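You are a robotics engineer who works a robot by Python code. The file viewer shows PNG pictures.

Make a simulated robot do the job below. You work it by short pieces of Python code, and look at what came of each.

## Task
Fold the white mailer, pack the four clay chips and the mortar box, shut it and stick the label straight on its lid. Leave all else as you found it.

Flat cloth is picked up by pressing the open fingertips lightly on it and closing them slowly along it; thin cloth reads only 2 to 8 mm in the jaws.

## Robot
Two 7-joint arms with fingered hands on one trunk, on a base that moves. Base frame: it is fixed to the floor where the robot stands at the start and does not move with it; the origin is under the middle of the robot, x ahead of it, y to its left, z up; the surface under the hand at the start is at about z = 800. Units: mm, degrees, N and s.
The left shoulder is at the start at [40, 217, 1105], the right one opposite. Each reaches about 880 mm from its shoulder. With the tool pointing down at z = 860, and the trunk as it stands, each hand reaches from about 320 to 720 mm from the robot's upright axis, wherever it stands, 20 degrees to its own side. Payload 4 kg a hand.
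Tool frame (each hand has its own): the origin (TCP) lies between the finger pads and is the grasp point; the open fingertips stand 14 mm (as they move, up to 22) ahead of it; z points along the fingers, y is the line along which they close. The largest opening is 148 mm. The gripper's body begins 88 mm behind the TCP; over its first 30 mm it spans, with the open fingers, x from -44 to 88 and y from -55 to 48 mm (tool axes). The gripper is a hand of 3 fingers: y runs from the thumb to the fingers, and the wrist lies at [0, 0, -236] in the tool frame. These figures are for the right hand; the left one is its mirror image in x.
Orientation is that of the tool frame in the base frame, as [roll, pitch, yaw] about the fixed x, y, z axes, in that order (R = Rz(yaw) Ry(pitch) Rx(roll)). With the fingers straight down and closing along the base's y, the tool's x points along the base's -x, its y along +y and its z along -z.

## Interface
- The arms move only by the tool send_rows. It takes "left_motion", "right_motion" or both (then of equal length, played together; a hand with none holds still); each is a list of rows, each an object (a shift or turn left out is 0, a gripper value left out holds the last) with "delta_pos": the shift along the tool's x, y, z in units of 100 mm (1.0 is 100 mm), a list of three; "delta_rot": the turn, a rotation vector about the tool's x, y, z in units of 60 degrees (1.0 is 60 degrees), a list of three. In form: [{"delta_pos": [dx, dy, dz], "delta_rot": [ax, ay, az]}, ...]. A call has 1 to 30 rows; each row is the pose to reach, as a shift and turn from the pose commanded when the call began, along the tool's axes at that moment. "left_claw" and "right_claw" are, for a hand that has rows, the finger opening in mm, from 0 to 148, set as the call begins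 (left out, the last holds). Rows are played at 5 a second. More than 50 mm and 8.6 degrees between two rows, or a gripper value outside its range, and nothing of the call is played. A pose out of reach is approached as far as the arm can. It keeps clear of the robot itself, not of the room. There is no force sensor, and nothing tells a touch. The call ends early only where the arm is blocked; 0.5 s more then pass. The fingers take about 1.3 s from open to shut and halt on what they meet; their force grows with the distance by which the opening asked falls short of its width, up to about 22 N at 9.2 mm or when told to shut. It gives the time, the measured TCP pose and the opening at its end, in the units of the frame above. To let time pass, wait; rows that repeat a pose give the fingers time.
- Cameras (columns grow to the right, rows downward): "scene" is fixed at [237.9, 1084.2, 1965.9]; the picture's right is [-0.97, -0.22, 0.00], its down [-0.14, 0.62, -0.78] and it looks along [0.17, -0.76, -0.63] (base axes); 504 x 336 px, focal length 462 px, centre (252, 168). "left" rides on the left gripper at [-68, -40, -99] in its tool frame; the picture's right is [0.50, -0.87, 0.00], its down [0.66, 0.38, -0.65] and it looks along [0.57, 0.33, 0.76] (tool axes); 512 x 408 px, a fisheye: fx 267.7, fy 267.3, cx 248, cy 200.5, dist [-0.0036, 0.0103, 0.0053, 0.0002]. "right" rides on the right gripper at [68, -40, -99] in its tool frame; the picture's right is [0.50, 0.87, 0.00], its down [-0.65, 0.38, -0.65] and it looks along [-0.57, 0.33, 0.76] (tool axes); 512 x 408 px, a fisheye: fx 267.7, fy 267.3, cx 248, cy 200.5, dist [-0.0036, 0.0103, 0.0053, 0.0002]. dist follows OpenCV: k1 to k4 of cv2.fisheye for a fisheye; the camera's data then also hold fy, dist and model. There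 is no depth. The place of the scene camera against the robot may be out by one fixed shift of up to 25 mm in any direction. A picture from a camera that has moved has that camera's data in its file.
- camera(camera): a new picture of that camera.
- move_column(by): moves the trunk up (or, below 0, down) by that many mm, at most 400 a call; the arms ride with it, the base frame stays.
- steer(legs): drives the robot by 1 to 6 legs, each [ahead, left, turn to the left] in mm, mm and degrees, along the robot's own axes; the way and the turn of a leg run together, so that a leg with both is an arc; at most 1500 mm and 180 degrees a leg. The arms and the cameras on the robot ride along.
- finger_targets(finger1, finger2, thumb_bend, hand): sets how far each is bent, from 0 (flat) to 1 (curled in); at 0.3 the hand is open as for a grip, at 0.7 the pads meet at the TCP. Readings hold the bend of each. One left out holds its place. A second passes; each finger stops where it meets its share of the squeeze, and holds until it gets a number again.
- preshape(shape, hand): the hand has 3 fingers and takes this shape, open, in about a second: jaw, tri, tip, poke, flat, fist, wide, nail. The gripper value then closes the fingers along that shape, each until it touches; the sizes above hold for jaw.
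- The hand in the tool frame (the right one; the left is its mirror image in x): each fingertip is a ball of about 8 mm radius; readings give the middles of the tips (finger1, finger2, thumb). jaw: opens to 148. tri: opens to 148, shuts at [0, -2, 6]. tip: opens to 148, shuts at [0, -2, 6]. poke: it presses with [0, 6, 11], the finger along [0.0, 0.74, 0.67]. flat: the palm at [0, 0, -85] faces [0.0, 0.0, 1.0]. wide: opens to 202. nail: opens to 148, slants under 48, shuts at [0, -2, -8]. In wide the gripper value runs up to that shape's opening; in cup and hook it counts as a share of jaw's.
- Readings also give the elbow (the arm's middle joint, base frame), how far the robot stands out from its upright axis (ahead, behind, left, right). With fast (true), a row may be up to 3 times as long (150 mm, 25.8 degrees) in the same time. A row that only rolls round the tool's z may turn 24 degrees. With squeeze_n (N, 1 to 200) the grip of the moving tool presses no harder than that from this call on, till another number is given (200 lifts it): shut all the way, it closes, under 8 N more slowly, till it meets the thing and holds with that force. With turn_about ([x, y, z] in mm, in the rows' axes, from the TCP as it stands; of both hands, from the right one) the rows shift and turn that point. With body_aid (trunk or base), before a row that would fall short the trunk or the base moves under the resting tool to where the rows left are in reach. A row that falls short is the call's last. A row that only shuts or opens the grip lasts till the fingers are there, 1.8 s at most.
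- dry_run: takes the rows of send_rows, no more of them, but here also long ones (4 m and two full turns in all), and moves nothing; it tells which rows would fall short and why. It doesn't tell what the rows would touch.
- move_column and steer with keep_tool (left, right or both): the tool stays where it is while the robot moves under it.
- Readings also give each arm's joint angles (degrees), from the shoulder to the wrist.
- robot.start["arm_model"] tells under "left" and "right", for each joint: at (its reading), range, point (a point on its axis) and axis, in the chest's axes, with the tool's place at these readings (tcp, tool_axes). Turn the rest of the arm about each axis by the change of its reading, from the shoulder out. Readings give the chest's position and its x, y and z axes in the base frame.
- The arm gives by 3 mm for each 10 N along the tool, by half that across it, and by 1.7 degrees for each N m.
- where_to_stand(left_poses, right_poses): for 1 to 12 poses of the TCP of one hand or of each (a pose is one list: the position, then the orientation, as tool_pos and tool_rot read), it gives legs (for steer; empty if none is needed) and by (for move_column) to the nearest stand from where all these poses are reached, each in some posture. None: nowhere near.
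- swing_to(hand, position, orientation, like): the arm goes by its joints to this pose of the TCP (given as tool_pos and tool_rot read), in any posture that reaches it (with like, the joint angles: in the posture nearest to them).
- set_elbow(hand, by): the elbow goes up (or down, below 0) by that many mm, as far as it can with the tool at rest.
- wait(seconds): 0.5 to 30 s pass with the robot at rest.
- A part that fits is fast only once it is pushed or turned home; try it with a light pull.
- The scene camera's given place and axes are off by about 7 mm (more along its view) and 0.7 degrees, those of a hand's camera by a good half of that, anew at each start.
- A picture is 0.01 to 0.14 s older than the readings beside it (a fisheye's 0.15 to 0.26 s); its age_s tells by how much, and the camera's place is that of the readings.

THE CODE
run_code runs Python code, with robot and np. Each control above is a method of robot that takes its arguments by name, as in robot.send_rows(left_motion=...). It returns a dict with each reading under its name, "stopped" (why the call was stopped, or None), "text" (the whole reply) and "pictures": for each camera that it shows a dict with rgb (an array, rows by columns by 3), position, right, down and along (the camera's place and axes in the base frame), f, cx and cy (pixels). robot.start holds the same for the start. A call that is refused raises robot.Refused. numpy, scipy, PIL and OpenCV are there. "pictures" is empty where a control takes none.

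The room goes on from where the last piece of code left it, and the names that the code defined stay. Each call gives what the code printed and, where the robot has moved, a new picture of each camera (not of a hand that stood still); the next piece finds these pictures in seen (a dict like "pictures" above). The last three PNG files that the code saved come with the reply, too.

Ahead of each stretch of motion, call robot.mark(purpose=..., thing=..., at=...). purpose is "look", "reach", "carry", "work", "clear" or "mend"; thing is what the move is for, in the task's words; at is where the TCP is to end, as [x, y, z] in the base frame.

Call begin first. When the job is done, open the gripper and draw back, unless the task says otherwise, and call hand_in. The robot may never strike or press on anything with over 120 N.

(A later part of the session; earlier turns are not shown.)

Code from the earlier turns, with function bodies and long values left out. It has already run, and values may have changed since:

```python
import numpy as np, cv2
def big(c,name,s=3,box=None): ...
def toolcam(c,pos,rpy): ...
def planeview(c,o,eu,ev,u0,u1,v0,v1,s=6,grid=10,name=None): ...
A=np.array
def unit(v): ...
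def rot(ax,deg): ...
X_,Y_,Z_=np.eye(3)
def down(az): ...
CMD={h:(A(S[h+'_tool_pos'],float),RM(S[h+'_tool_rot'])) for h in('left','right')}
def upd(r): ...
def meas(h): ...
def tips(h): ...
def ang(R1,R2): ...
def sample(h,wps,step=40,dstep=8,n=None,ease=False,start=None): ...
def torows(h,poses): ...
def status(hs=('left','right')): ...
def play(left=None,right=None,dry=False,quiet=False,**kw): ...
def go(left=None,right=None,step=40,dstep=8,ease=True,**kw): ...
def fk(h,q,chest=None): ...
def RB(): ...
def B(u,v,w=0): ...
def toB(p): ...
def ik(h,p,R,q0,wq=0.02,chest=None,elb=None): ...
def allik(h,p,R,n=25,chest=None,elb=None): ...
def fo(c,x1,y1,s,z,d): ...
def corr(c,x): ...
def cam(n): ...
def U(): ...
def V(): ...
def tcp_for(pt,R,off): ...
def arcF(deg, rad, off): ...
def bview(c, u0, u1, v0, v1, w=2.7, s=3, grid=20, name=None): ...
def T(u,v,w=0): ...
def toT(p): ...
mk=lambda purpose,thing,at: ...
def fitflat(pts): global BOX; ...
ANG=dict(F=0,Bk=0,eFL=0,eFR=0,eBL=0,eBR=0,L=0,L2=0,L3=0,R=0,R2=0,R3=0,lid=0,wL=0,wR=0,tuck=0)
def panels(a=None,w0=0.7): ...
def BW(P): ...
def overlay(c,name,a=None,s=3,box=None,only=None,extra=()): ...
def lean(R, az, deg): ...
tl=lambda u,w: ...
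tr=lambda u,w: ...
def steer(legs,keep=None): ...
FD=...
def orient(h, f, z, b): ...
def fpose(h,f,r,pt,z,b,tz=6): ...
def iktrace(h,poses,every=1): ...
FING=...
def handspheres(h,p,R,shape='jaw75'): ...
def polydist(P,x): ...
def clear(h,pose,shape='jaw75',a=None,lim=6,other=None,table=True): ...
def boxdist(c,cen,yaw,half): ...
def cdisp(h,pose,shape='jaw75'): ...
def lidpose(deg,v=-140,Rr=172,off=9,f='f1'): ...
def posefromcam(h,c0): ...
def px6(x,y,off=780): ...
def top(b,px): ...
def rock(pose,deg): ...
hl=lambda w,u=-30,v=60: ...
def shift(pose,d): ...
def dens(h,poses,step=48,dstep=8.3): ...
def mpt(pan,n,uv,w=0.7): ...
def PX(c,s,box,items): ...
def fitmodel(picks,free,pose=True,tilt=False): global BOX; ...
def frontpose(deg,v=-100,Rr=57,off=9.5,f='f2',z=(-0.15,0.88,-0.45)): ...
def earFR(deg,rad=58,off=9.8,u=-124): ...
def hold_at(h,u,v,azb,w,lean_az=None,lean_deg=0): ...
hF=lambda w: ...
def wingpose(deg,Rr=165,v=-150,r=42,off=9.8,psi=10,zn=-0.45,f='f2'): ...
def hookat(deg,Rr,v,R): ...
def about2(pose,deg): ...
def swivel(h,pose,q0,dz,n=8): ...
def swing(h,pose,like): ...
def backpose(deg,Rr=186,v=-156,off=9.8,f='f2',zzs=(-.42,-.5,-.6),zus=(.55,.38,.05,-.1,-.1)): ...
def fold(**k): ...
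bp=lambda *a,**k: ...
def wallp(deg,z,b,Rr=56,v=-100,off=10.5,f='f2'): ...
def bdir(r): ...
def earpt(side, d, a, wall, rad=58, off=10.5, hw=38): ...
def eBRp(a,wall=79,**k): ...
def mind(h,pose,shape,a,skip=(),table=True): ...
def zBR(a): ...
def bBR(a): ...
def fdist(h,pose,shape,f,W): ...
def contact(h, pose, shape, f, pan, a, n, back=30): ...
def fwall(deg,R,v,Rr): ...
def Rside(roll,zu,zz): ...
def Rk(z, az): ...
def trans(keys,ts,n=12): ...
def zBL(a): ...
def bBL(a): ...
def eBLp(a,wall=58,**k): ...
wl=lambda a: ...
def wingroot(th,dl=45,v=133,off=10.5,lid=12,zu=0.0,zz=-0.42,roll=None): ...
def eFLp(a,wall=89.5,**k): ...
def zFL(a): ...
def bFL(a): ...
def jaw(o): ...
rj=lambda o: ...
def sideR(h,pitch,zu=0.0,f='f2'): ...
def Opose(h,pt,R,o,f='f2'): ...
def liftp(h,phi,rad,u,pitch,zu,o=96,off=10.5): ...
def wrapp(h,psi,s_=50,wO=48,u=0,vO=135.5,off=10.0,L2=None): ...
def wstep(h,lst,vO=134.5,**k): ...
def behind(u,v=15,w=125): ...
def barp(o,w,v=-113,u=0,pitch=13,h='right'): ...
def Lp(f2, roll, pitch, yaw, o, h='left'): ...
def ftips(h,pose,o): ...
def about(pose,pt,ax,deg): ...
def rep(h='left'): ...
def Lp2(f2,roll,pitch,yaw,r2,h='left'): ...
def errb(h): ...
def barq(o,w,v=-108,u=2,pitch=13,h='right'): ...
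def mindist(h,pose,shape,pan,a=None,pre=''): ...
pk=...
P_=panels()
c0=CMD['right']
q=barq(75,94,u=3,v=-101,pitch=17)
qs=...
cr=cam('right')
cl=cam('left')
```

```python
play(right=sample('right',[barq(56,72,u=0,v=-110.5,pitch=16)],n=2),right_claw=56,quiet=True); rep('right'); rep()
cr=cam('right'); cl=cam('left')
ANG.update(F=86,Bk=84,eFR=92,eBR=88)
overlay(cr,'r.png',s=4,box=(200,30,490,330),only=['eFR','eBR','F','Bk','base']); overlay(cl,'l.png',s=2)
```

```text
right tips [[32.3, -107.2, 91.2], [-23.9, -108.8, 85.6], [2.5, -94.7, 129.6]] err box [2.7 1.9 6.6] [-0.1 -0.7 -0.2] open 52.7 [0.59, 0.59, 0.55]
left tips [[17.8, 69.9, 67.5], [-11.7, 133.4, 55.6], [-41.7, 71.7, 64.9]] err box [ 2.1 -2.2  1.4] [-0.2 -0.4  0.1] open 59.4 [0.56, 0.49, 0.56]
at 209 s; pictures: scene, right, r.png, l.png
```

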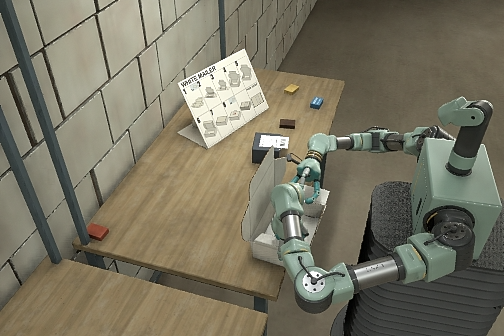

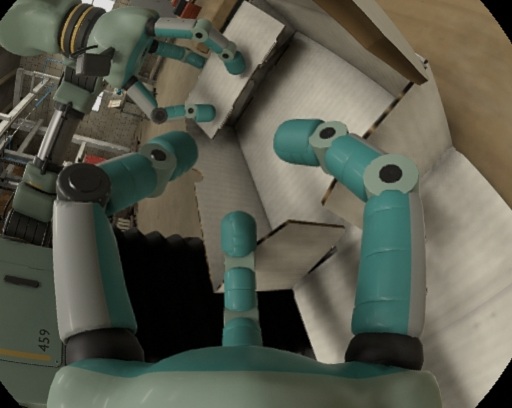

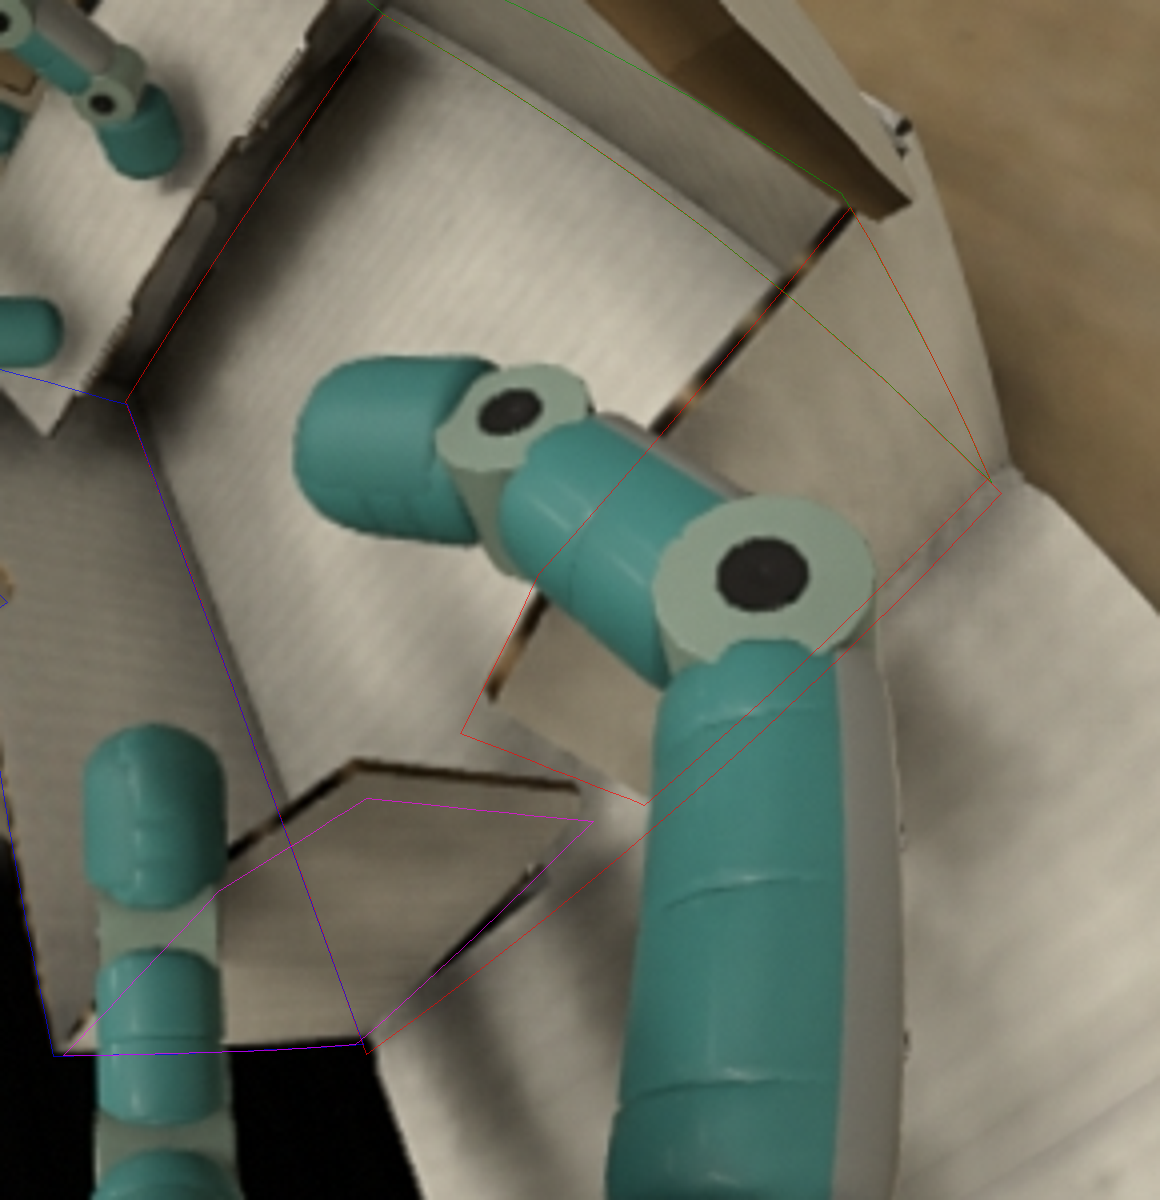

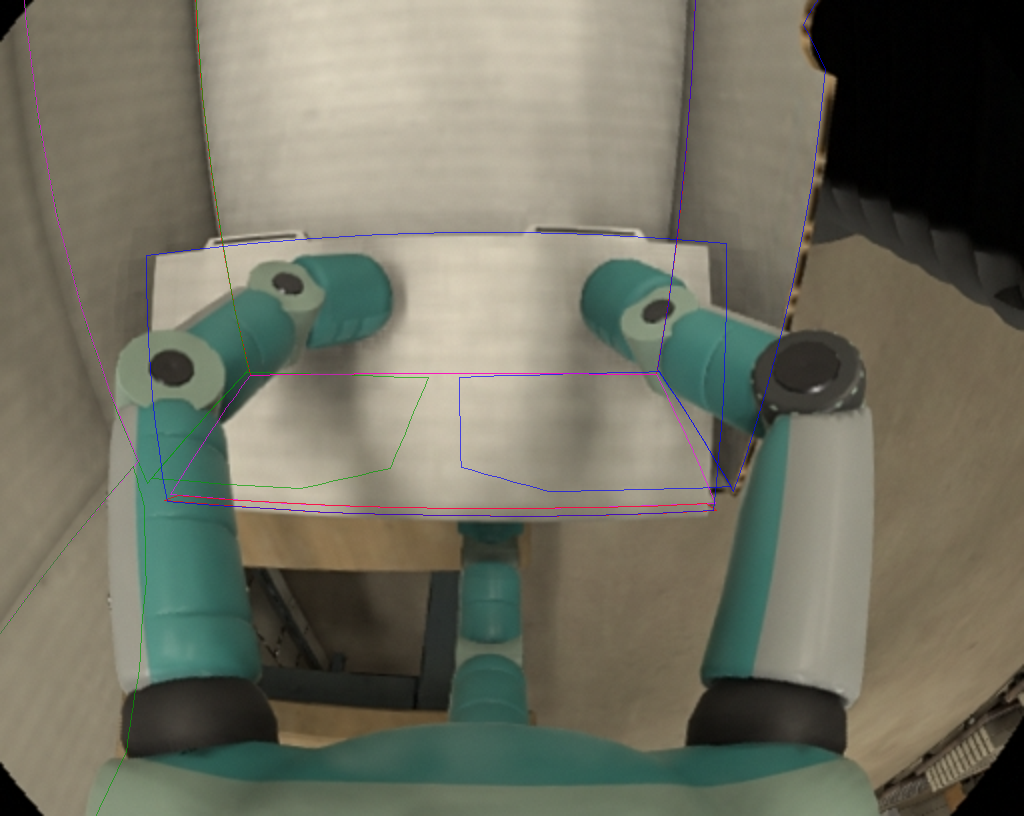

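```python
O4=(200,30,490,330)
pk=PX(cr,4,O4,[('eFR',(-84,-199.5),(578,788)),('eFR',(-136,-199.5),(355,764)),('eBR',(136,-199.5),(492,697)),('Bk',(154.5,-122.5),(905,128))])+PX(cl,2,(0,0),[('F',(-154,10.7),(833,78))])
ANG.update(F=84,Bk=79,eFR=96,eBR=88); fitmodel(pk,['F','eFR','Bk','eBR'],pose=False)
P_=panels()
for n in('eFR','eBR'): print(n,np.round(P_[n][0],1).tolist())
cs=cam('scene'); overlay(cs,'s.png',s=8,box=(235,130,345,280),only=['Bk','lid','tuck','wR','wL']); overlay(cl,'l.png',s=2); big(cr,'r.png',2)
```

```text
c [341.7  11.5] T [-253.7   16.1] yaw -8.3 tilt None {'F': 85.8, 'eFR': 96.9, 'Bk': 75.2, 'eBR': 83.3}
res [1.6 1.8 2.2 1.6 5.1]
eFR [[-82.1, -122.5, 2.7], [-5.9, -113.2, 8.2], [-9.7, -113.2, 60.1], [-33.8, -116.0, 70.4], [-87.1, -122.5, 70.5]]
eBR [[82.5, -122.5, 2.6], [8.6, -131.5, 22.1], [21.8, -131.5, 72.4], [47.5, -128.8, 78.1], [99.9, -122.5, 68.4]]
at 209 s; pictures: s.png, l.png, r.png
```

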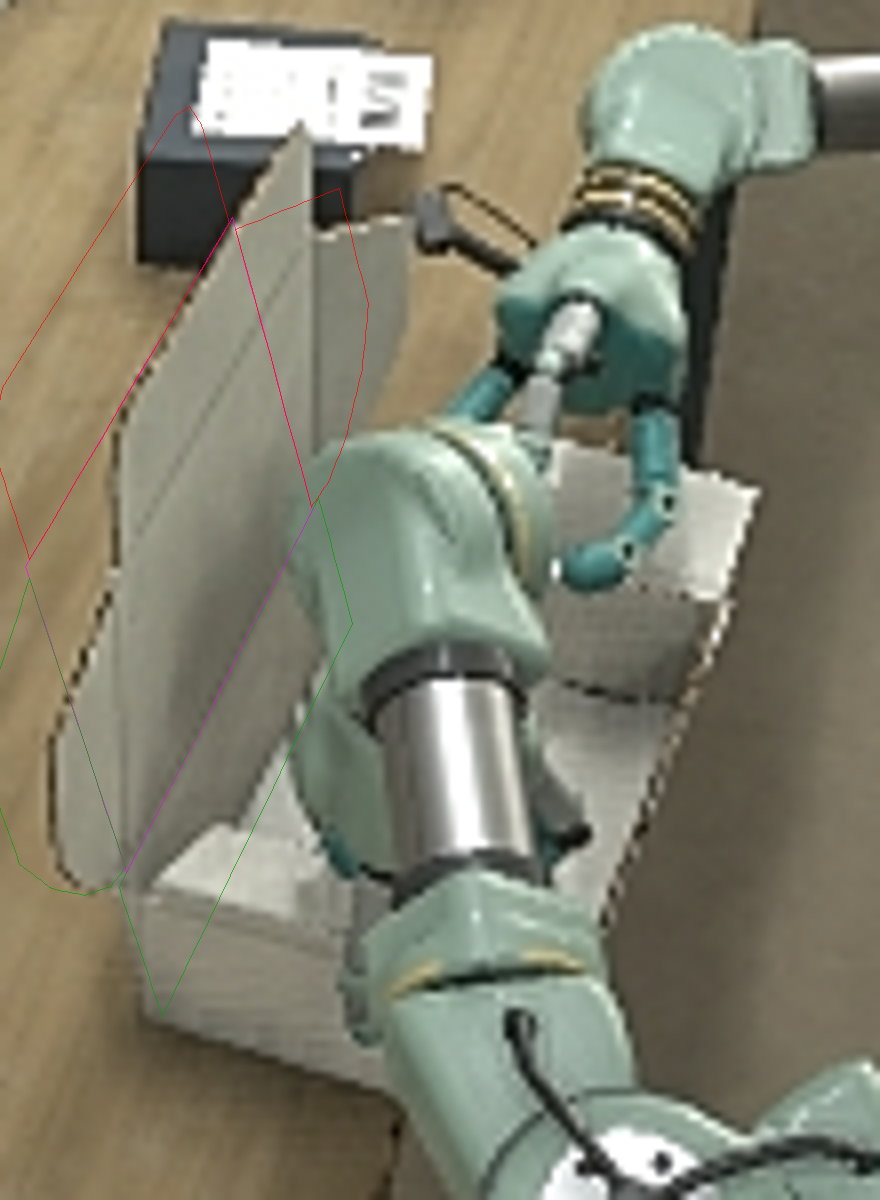

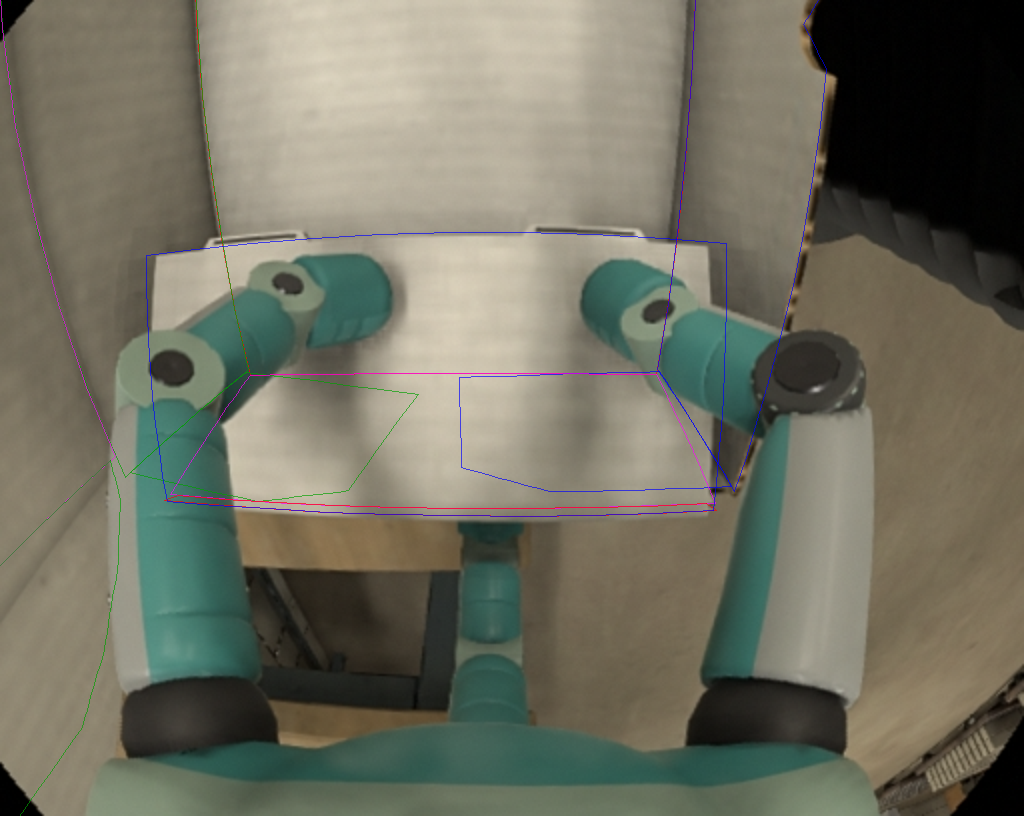

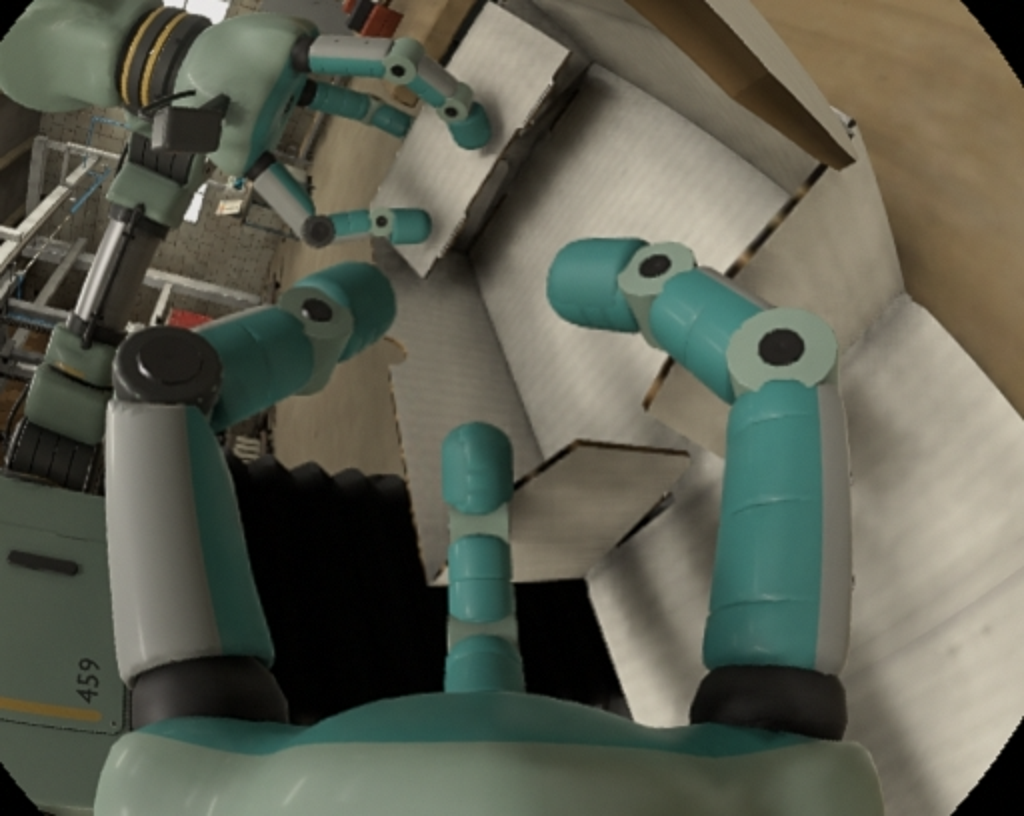

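```python
Os=(235,130,345,280)
pk=PX(cs,8,Os,[('wR',(284,-180),(410,215)),('lid',(312,-114),(313,238)),('lid',(312,114),(118,572))])+PX(cr,2,(0,0),[('wR',(222,-180),(752,88)),('wR',(196,-166),(842,163))])
ANG.update(lid=13,wR=25); fitmodel(pk,['lid','wR'],pose=False)
print('lens',toB(cr['position'])); print(np.round(panels()['wR'][0],1))
overlay(cr,'r.png',s=2)
print(clear('right',meas('right'),jaw(48),lim=10)); print(clear('left',meas('left'),jaw(60),lim=10))
```

```text
c [341.7  11.5] T [-253.7   16.1] yaw -8.3 tilt None {'lid': 8.6, 'wR': 27.8}
res [1.4 4.  4.3 1.  4.6]
lens [  71.3 -197.6  163. ]
[[ 100.8 -114.    73.3]
 [  94.6 -126.4   77. ]
 [  87.3 -143.2   91.8]
 [  80.8 -160.   114.7]
 [  77.1 -172.4  141.2]
 [  83.7 -172.4  202.8]
 [ 116.7 -114.   221.4]]
f11/eBR:-5 f12/eBR:-4 f22/eFR:1 f2tip/eFR:5 cam/wR:9 f21/eFR:9
f2tip/L:-8 f22/L:-7 f2tip/eFL:-7 thtip/L3:-5 f1tip/L3:-5 f22/eFL:-4 th2/L3:-1 f22/L2:-0 f12/L3:-0 f22/L3:6 f2tip/L2:6 f21/L2:8 f21/L:8 f21/L3:10
at 209 s; pictures: r.png
```

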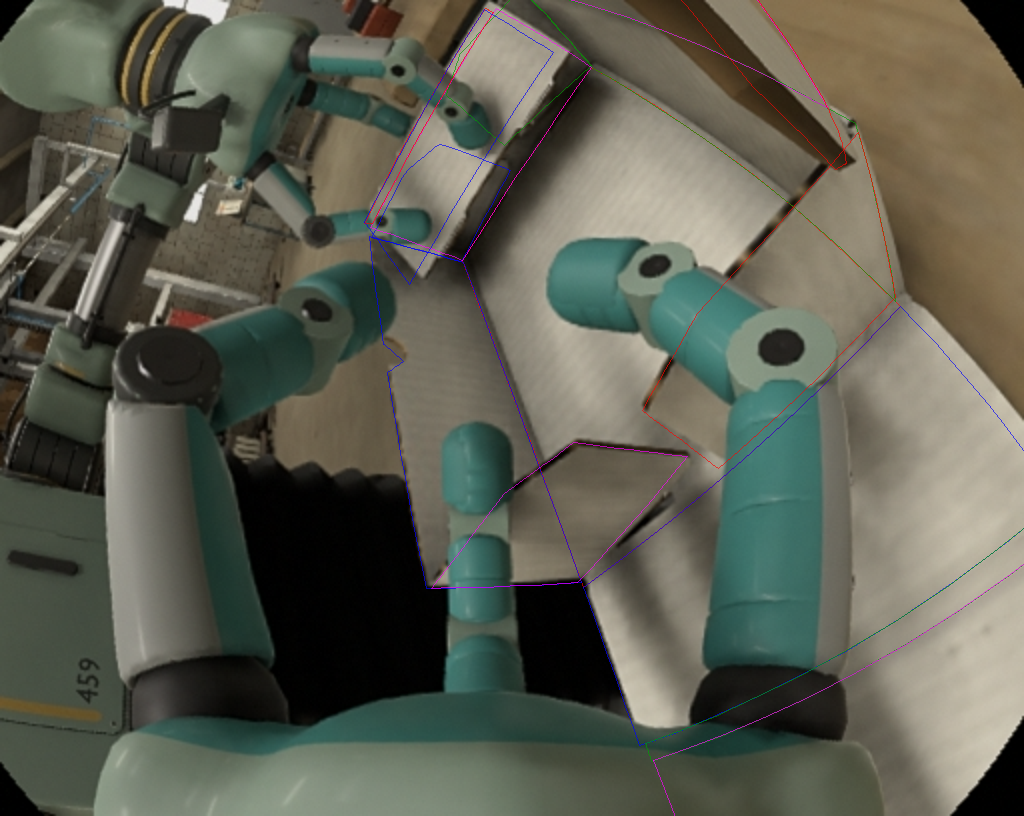

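```python
pl,o,pt=wrapp('left',101,50,53,-14,129); print(o,pt,toB(pl[0]),toB(CMD['left'][0]))
pl=shift(CMD['left'],RB()@A([0,0,11]))
play(left=sample('left',[pl],n=2),quiet=True); rep(); rep('right')
cr=cam('right'); big(cr,'r0.png',2)
play(right=sample('right',[barq(44,65,u=-6,v=-112,pitch=18)],n=3),right_claw=44,quiet=True); rep('right'); rep()
cr=cam('right'); cl=cam('left')
ANG.update(F=88,Bk=86,L3=72)
overlay(cr,'r.png',s=2); overlay(cl,'l.png',s=2)
```

```text
71.54066585312418 67.56994413262166 [-14.   91.   75.2] [-14.   90.9  67.7]
left tips [[15.9, 72.9, 75.4], [-14.2, 135.6, 64.9], [-41.7, 74.9, 75.2]] err box [ 0.2  1.  -0.6] [-0.2 -0.3  0.1] open 57.7 [0.56, 0.5, 0.56]
right tips [[31.2, -109.9, 78.2], [-27.5, -108.8, 79.9], [1.9, -93.7, 132.3]] err box [2.4 1.7 8.4] [-0.1 -0.5 -0.4] open 56.4 [0.55, 0.55, 0.55]
right tips [[24.0, -109.4, 80.6], [-24.4, -111.7, 80.3], [-3.5, -96.9, 115.5]] err box [3.1 1.3 7.5] [ 0.1 -0.8 -0.2] open 40.7 [0.6, 0.63, 0.59]
left tips [[19.0, 72.8, 77.5], [-13.6, 135.4, 65.2], [-42.7, 73.7, 75.7]] err box [ 0.8  0.8 -0.3] [-0.1 -0.4  0.2] open 60.8 [0.55, 0.5, 0.55]
at 213 s; pictures: scene, right, left, r0.png, r.png, l.png
```

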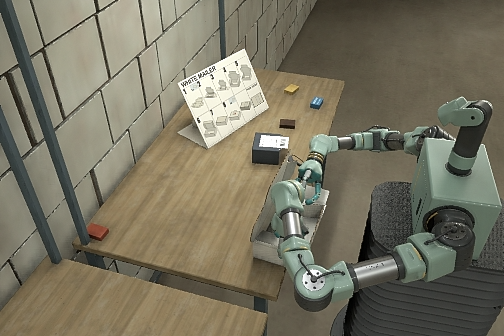

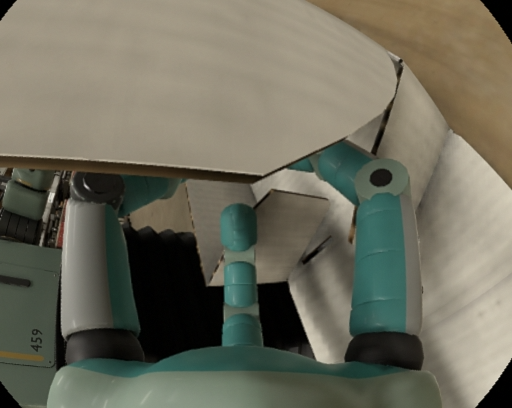

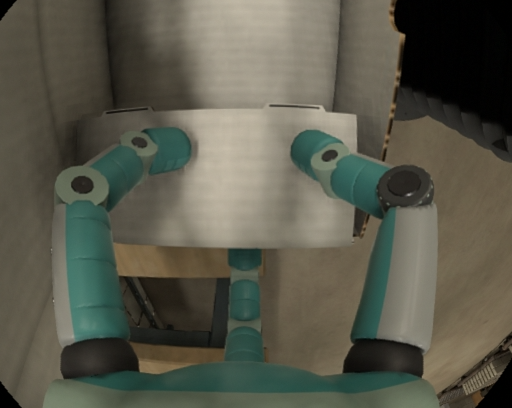

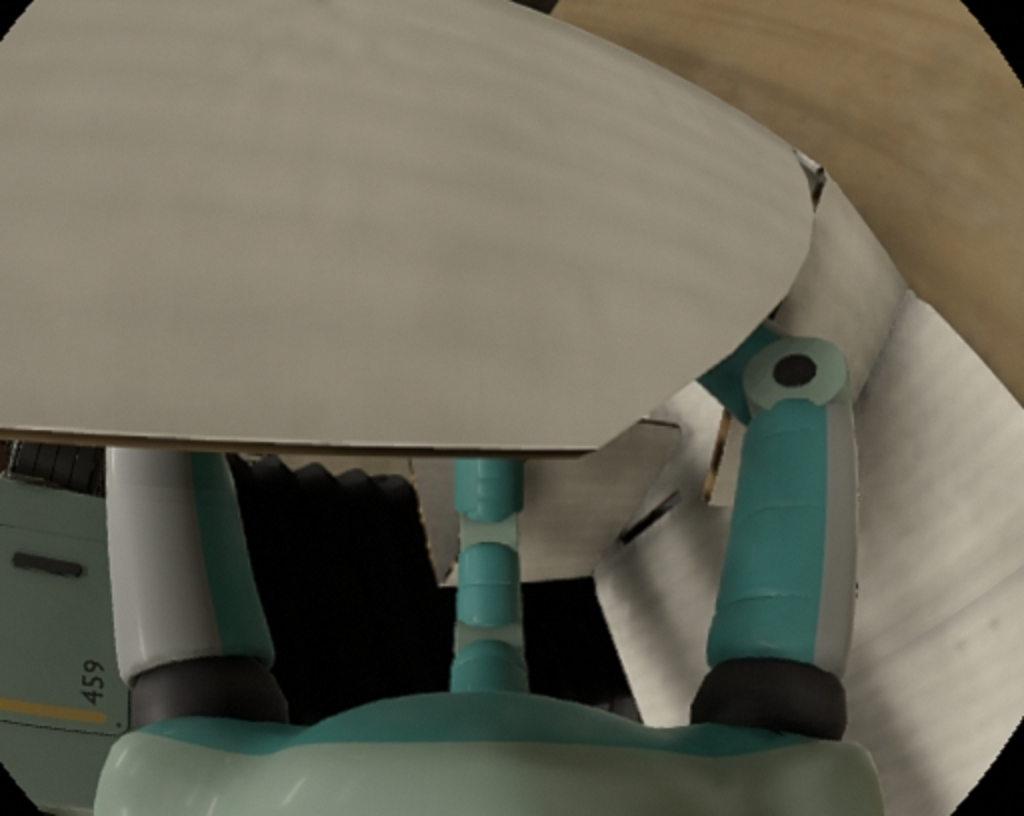

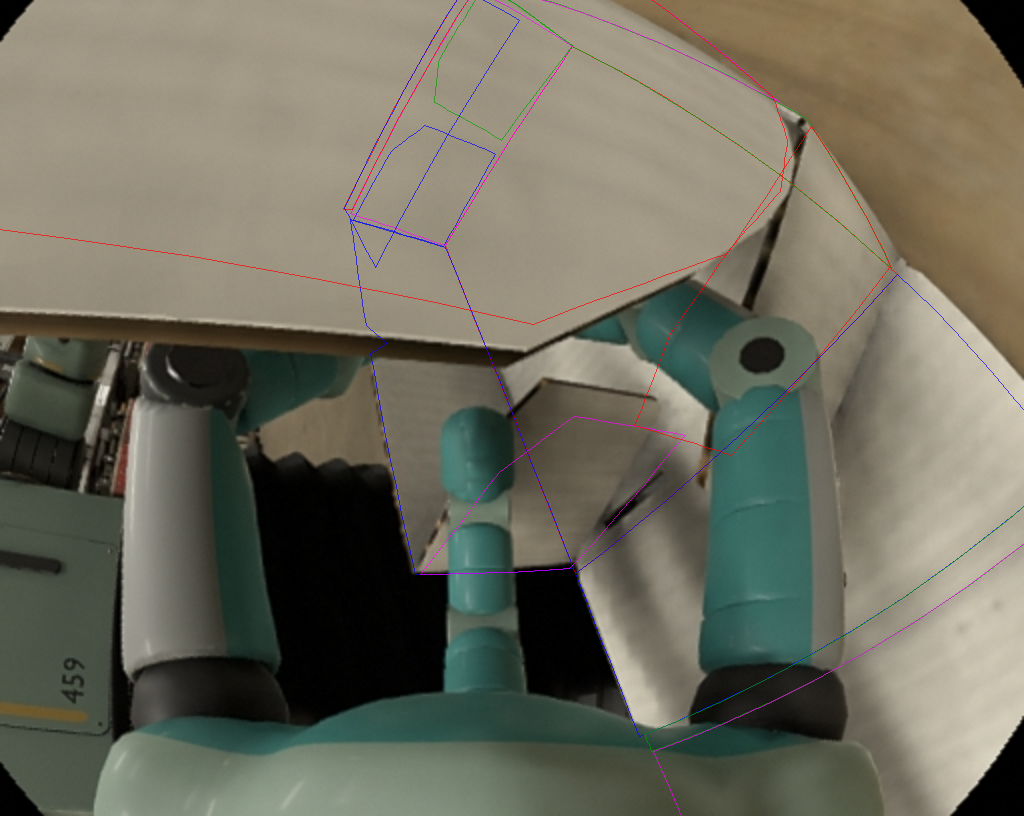

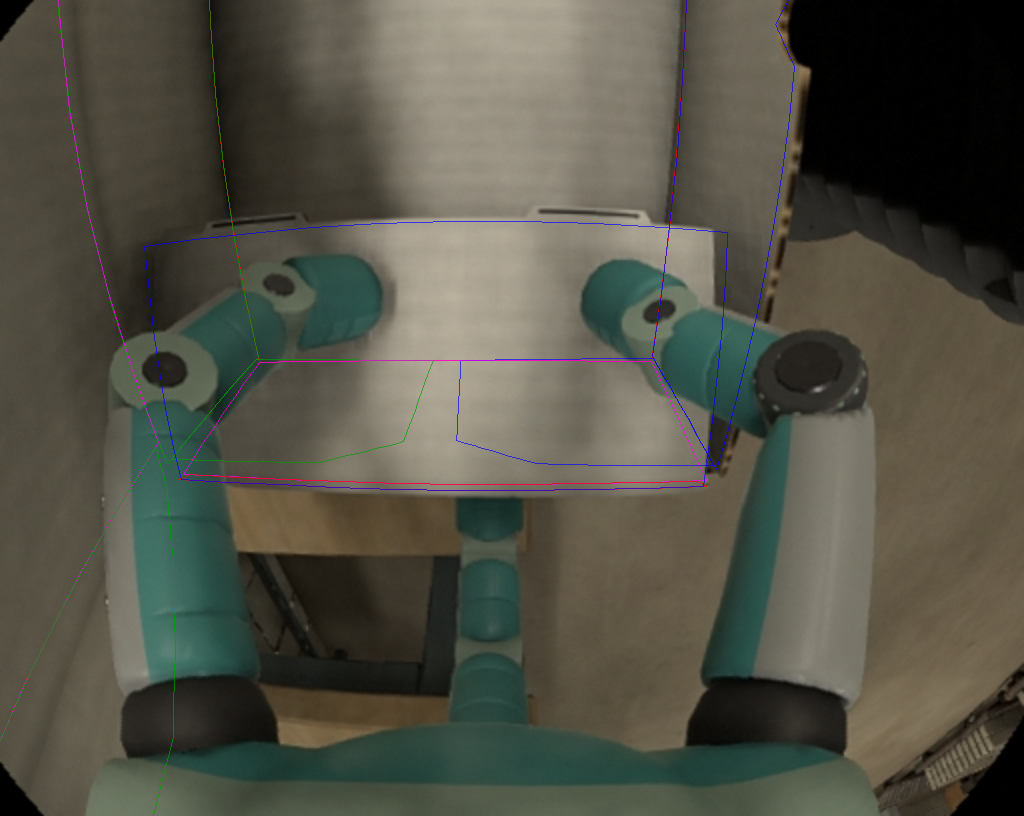

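```python
mk('work','white mailer: roll the left side wall over the ears',wrapp('left',180,46,32,-12,131)[0][0])
for psi,wO,s_ in [(122,52,50),(138,46,48),(154,40,46)]:
    r,o=wstep('left',[(psi,wO)],vO=130,s_=s_,u=-13); print(psi,round(o)); rep()
    if r['stopped'] or np.linalg.norm(errb('left'))>6: break
rep('right')
ANG.update(L2=psi/2,L3=psi/2,F=87,Bk=88,L=90)
cl=cam('left'); overlay(cl,'l.png',s=2); cr=cam('right'); big(cr,'r.png',2)
```

```text
122 63
left tips [[21.4, 70.5, 61.0], [-11.4, 134.0, 52.9], [-45.9, 71.6, 60.1]] err box [ 0.8 -0.8  1.8] [-0.3 -0.3  0.1] open 65.2 [0.53, 0.51, 0.53]
138 52
left tips [[13.3, 78.8, 51.5], [-13.4, 133.4, 48.7], [-39.9, 79.5, 50.4]] err box [-0.3 -1.   2.6] [ 0.1 -0.3  0.4] open 54.0 [0.58, 0.54, 0.57]
154 39
left tips [[-4.3, 101.1, 45.9], [-12.3, 133.8, 42.1], [-24.3, 99.4, 43.3]] err box [1.4 4.  0.5] [-0.  -0.4  0.5] open 36.1 [0.72, 0.6, 0.62]
right tips [[24.2, -110.4, 76.5], [-25.7, -108.5, 80.0], [-1.5, -94.9, 120.7]] err box [ 5.1  3.3 12.7] [ 0.1 -1.1 -0.8] open 42.7 [0.58, 0.59, 0.59]
at 216 s; pictures: scene, right, left, l.png, r.png
```

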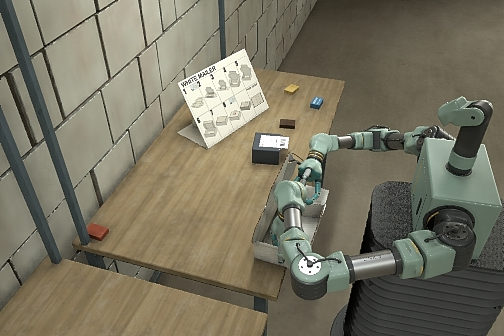

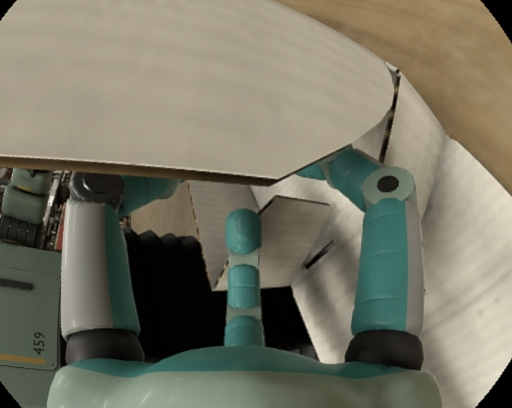

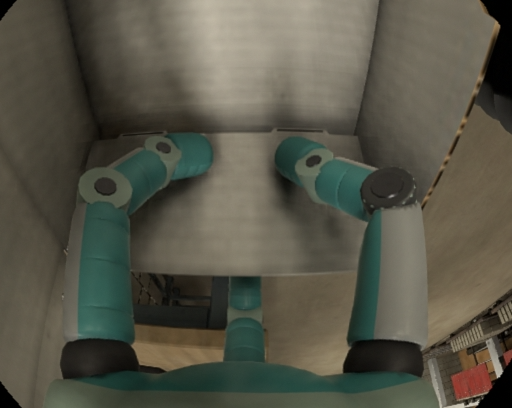

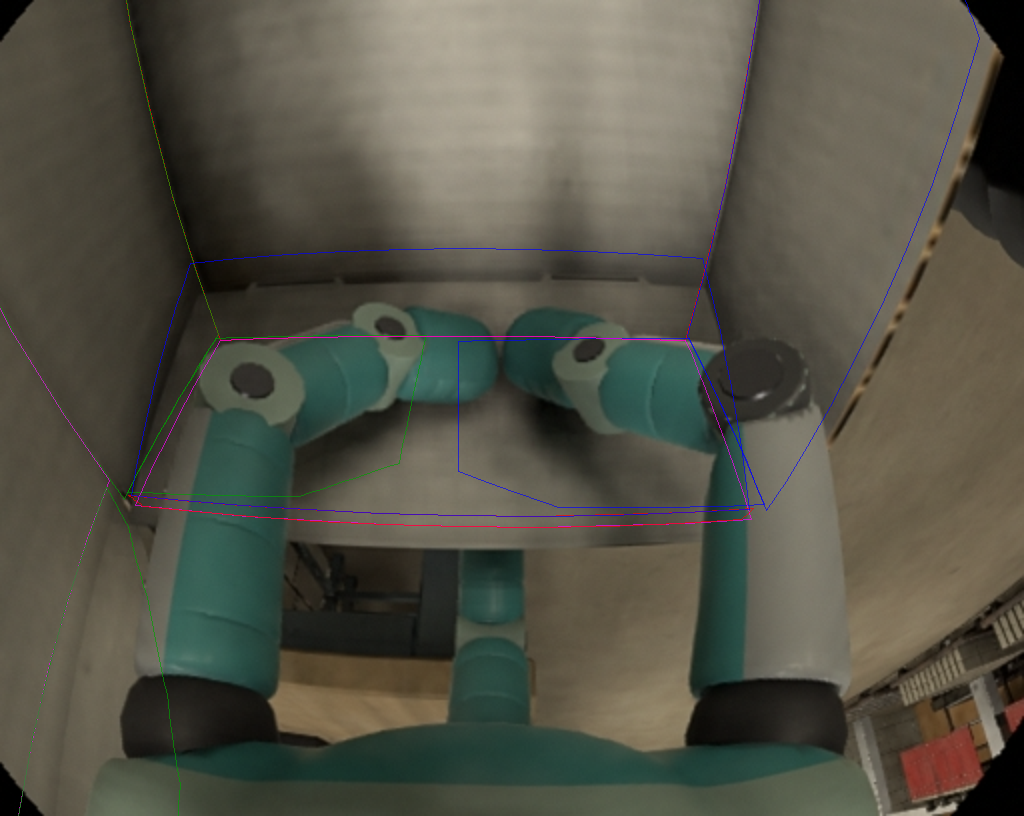

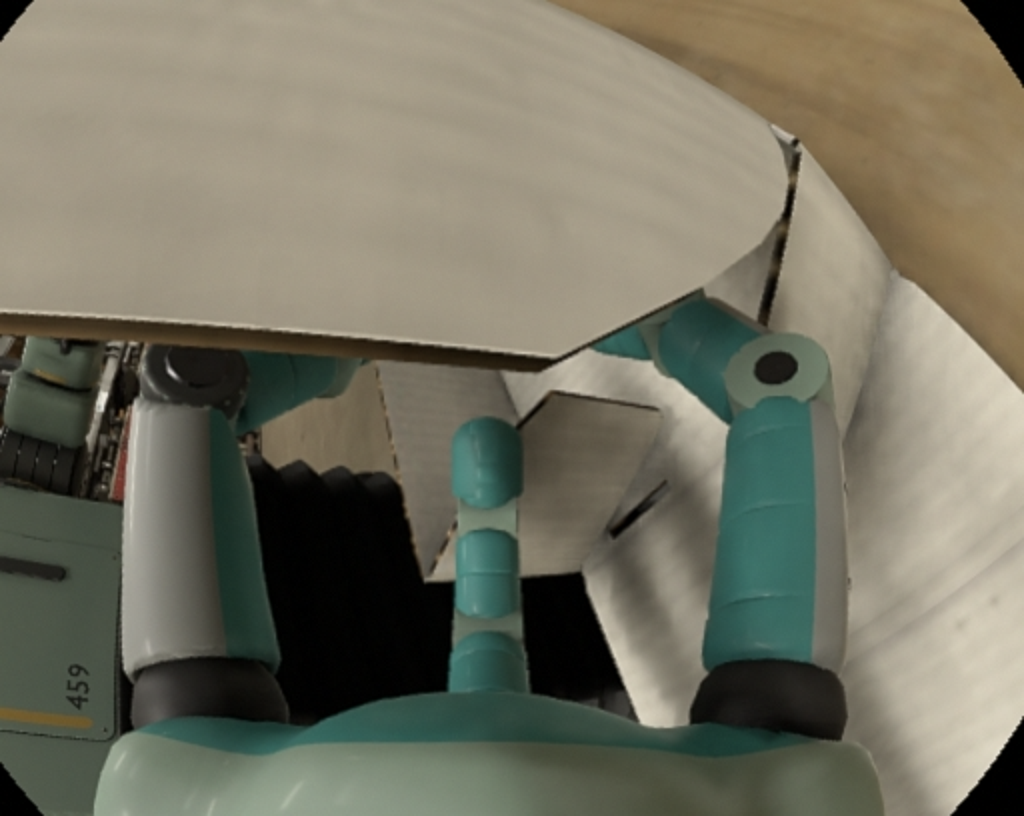

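```python
def pinchp(h,vT,w,u=-10,pitch=90):
    s=1 if h=='left' else -1; R=sideR(h,pitch); return (B(u,s*vT,w)-R@(Z_*6),R)
print(toB(CMD['left'][0]),toB(meas('left')[0]))
mk('work','white mailer: press the left inner wall out',pinchp('left',120,24)[0])
play(left=dens('left',[pinchp('left',108,36,-12),pinchp('left',112,30,-12)]),left_claw=26,quiet=True); rep()
cl=cam('left'); big(cl,'l0.png',2)
if np.linalg.norm(errb('left'))<7:
    play(left=dens('left',[pinchp('left',116,27,-12),pinchp('left',120,24,-12)]),left_claw=8,quiet=True); rep()
rep('right')
ANG.update(L2=80,L3=98,L=90)
cl=cam('left'); overlay(cl,'l.png',s=2); big(cl,'l2.png',5,box=(90,110,390,290))
```

```text
[-13.  102.4  44.5] [-11.6 106.4  45. ]
left tips [[-6.8, 105.5, 36.1], [-11.3, 133.1, 33.0], [-23.5, 105.2, 33.3]] err box [ 0.3 -0.1  0.5] [-0.  -0.4  0.5] open 25.1 [0.72, 0.63, 0.65]
left tips [[-10.0, 110.9, 35.3], [-13.0, 132.9, 31.5], [-21.6, 112.3, 32.5]] err box [-1.1 -3.   3.6] [ 0.1 -0.6  0.5] open 22.5 [0.73, 0.68, 0.66]
right tips [[24.9, -112.8, 80.1], [-26.4, -111.2, 78.9], [-1.0, -98.3, 122.2]] err box [ 5.5 -0.  14.1] [ 0.4 -1.  -1.1] open 42.9 [0.59, 0.58, 0.59]
at 218 s; pictures: scene, left, l0.png, l.png, l2.png
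```

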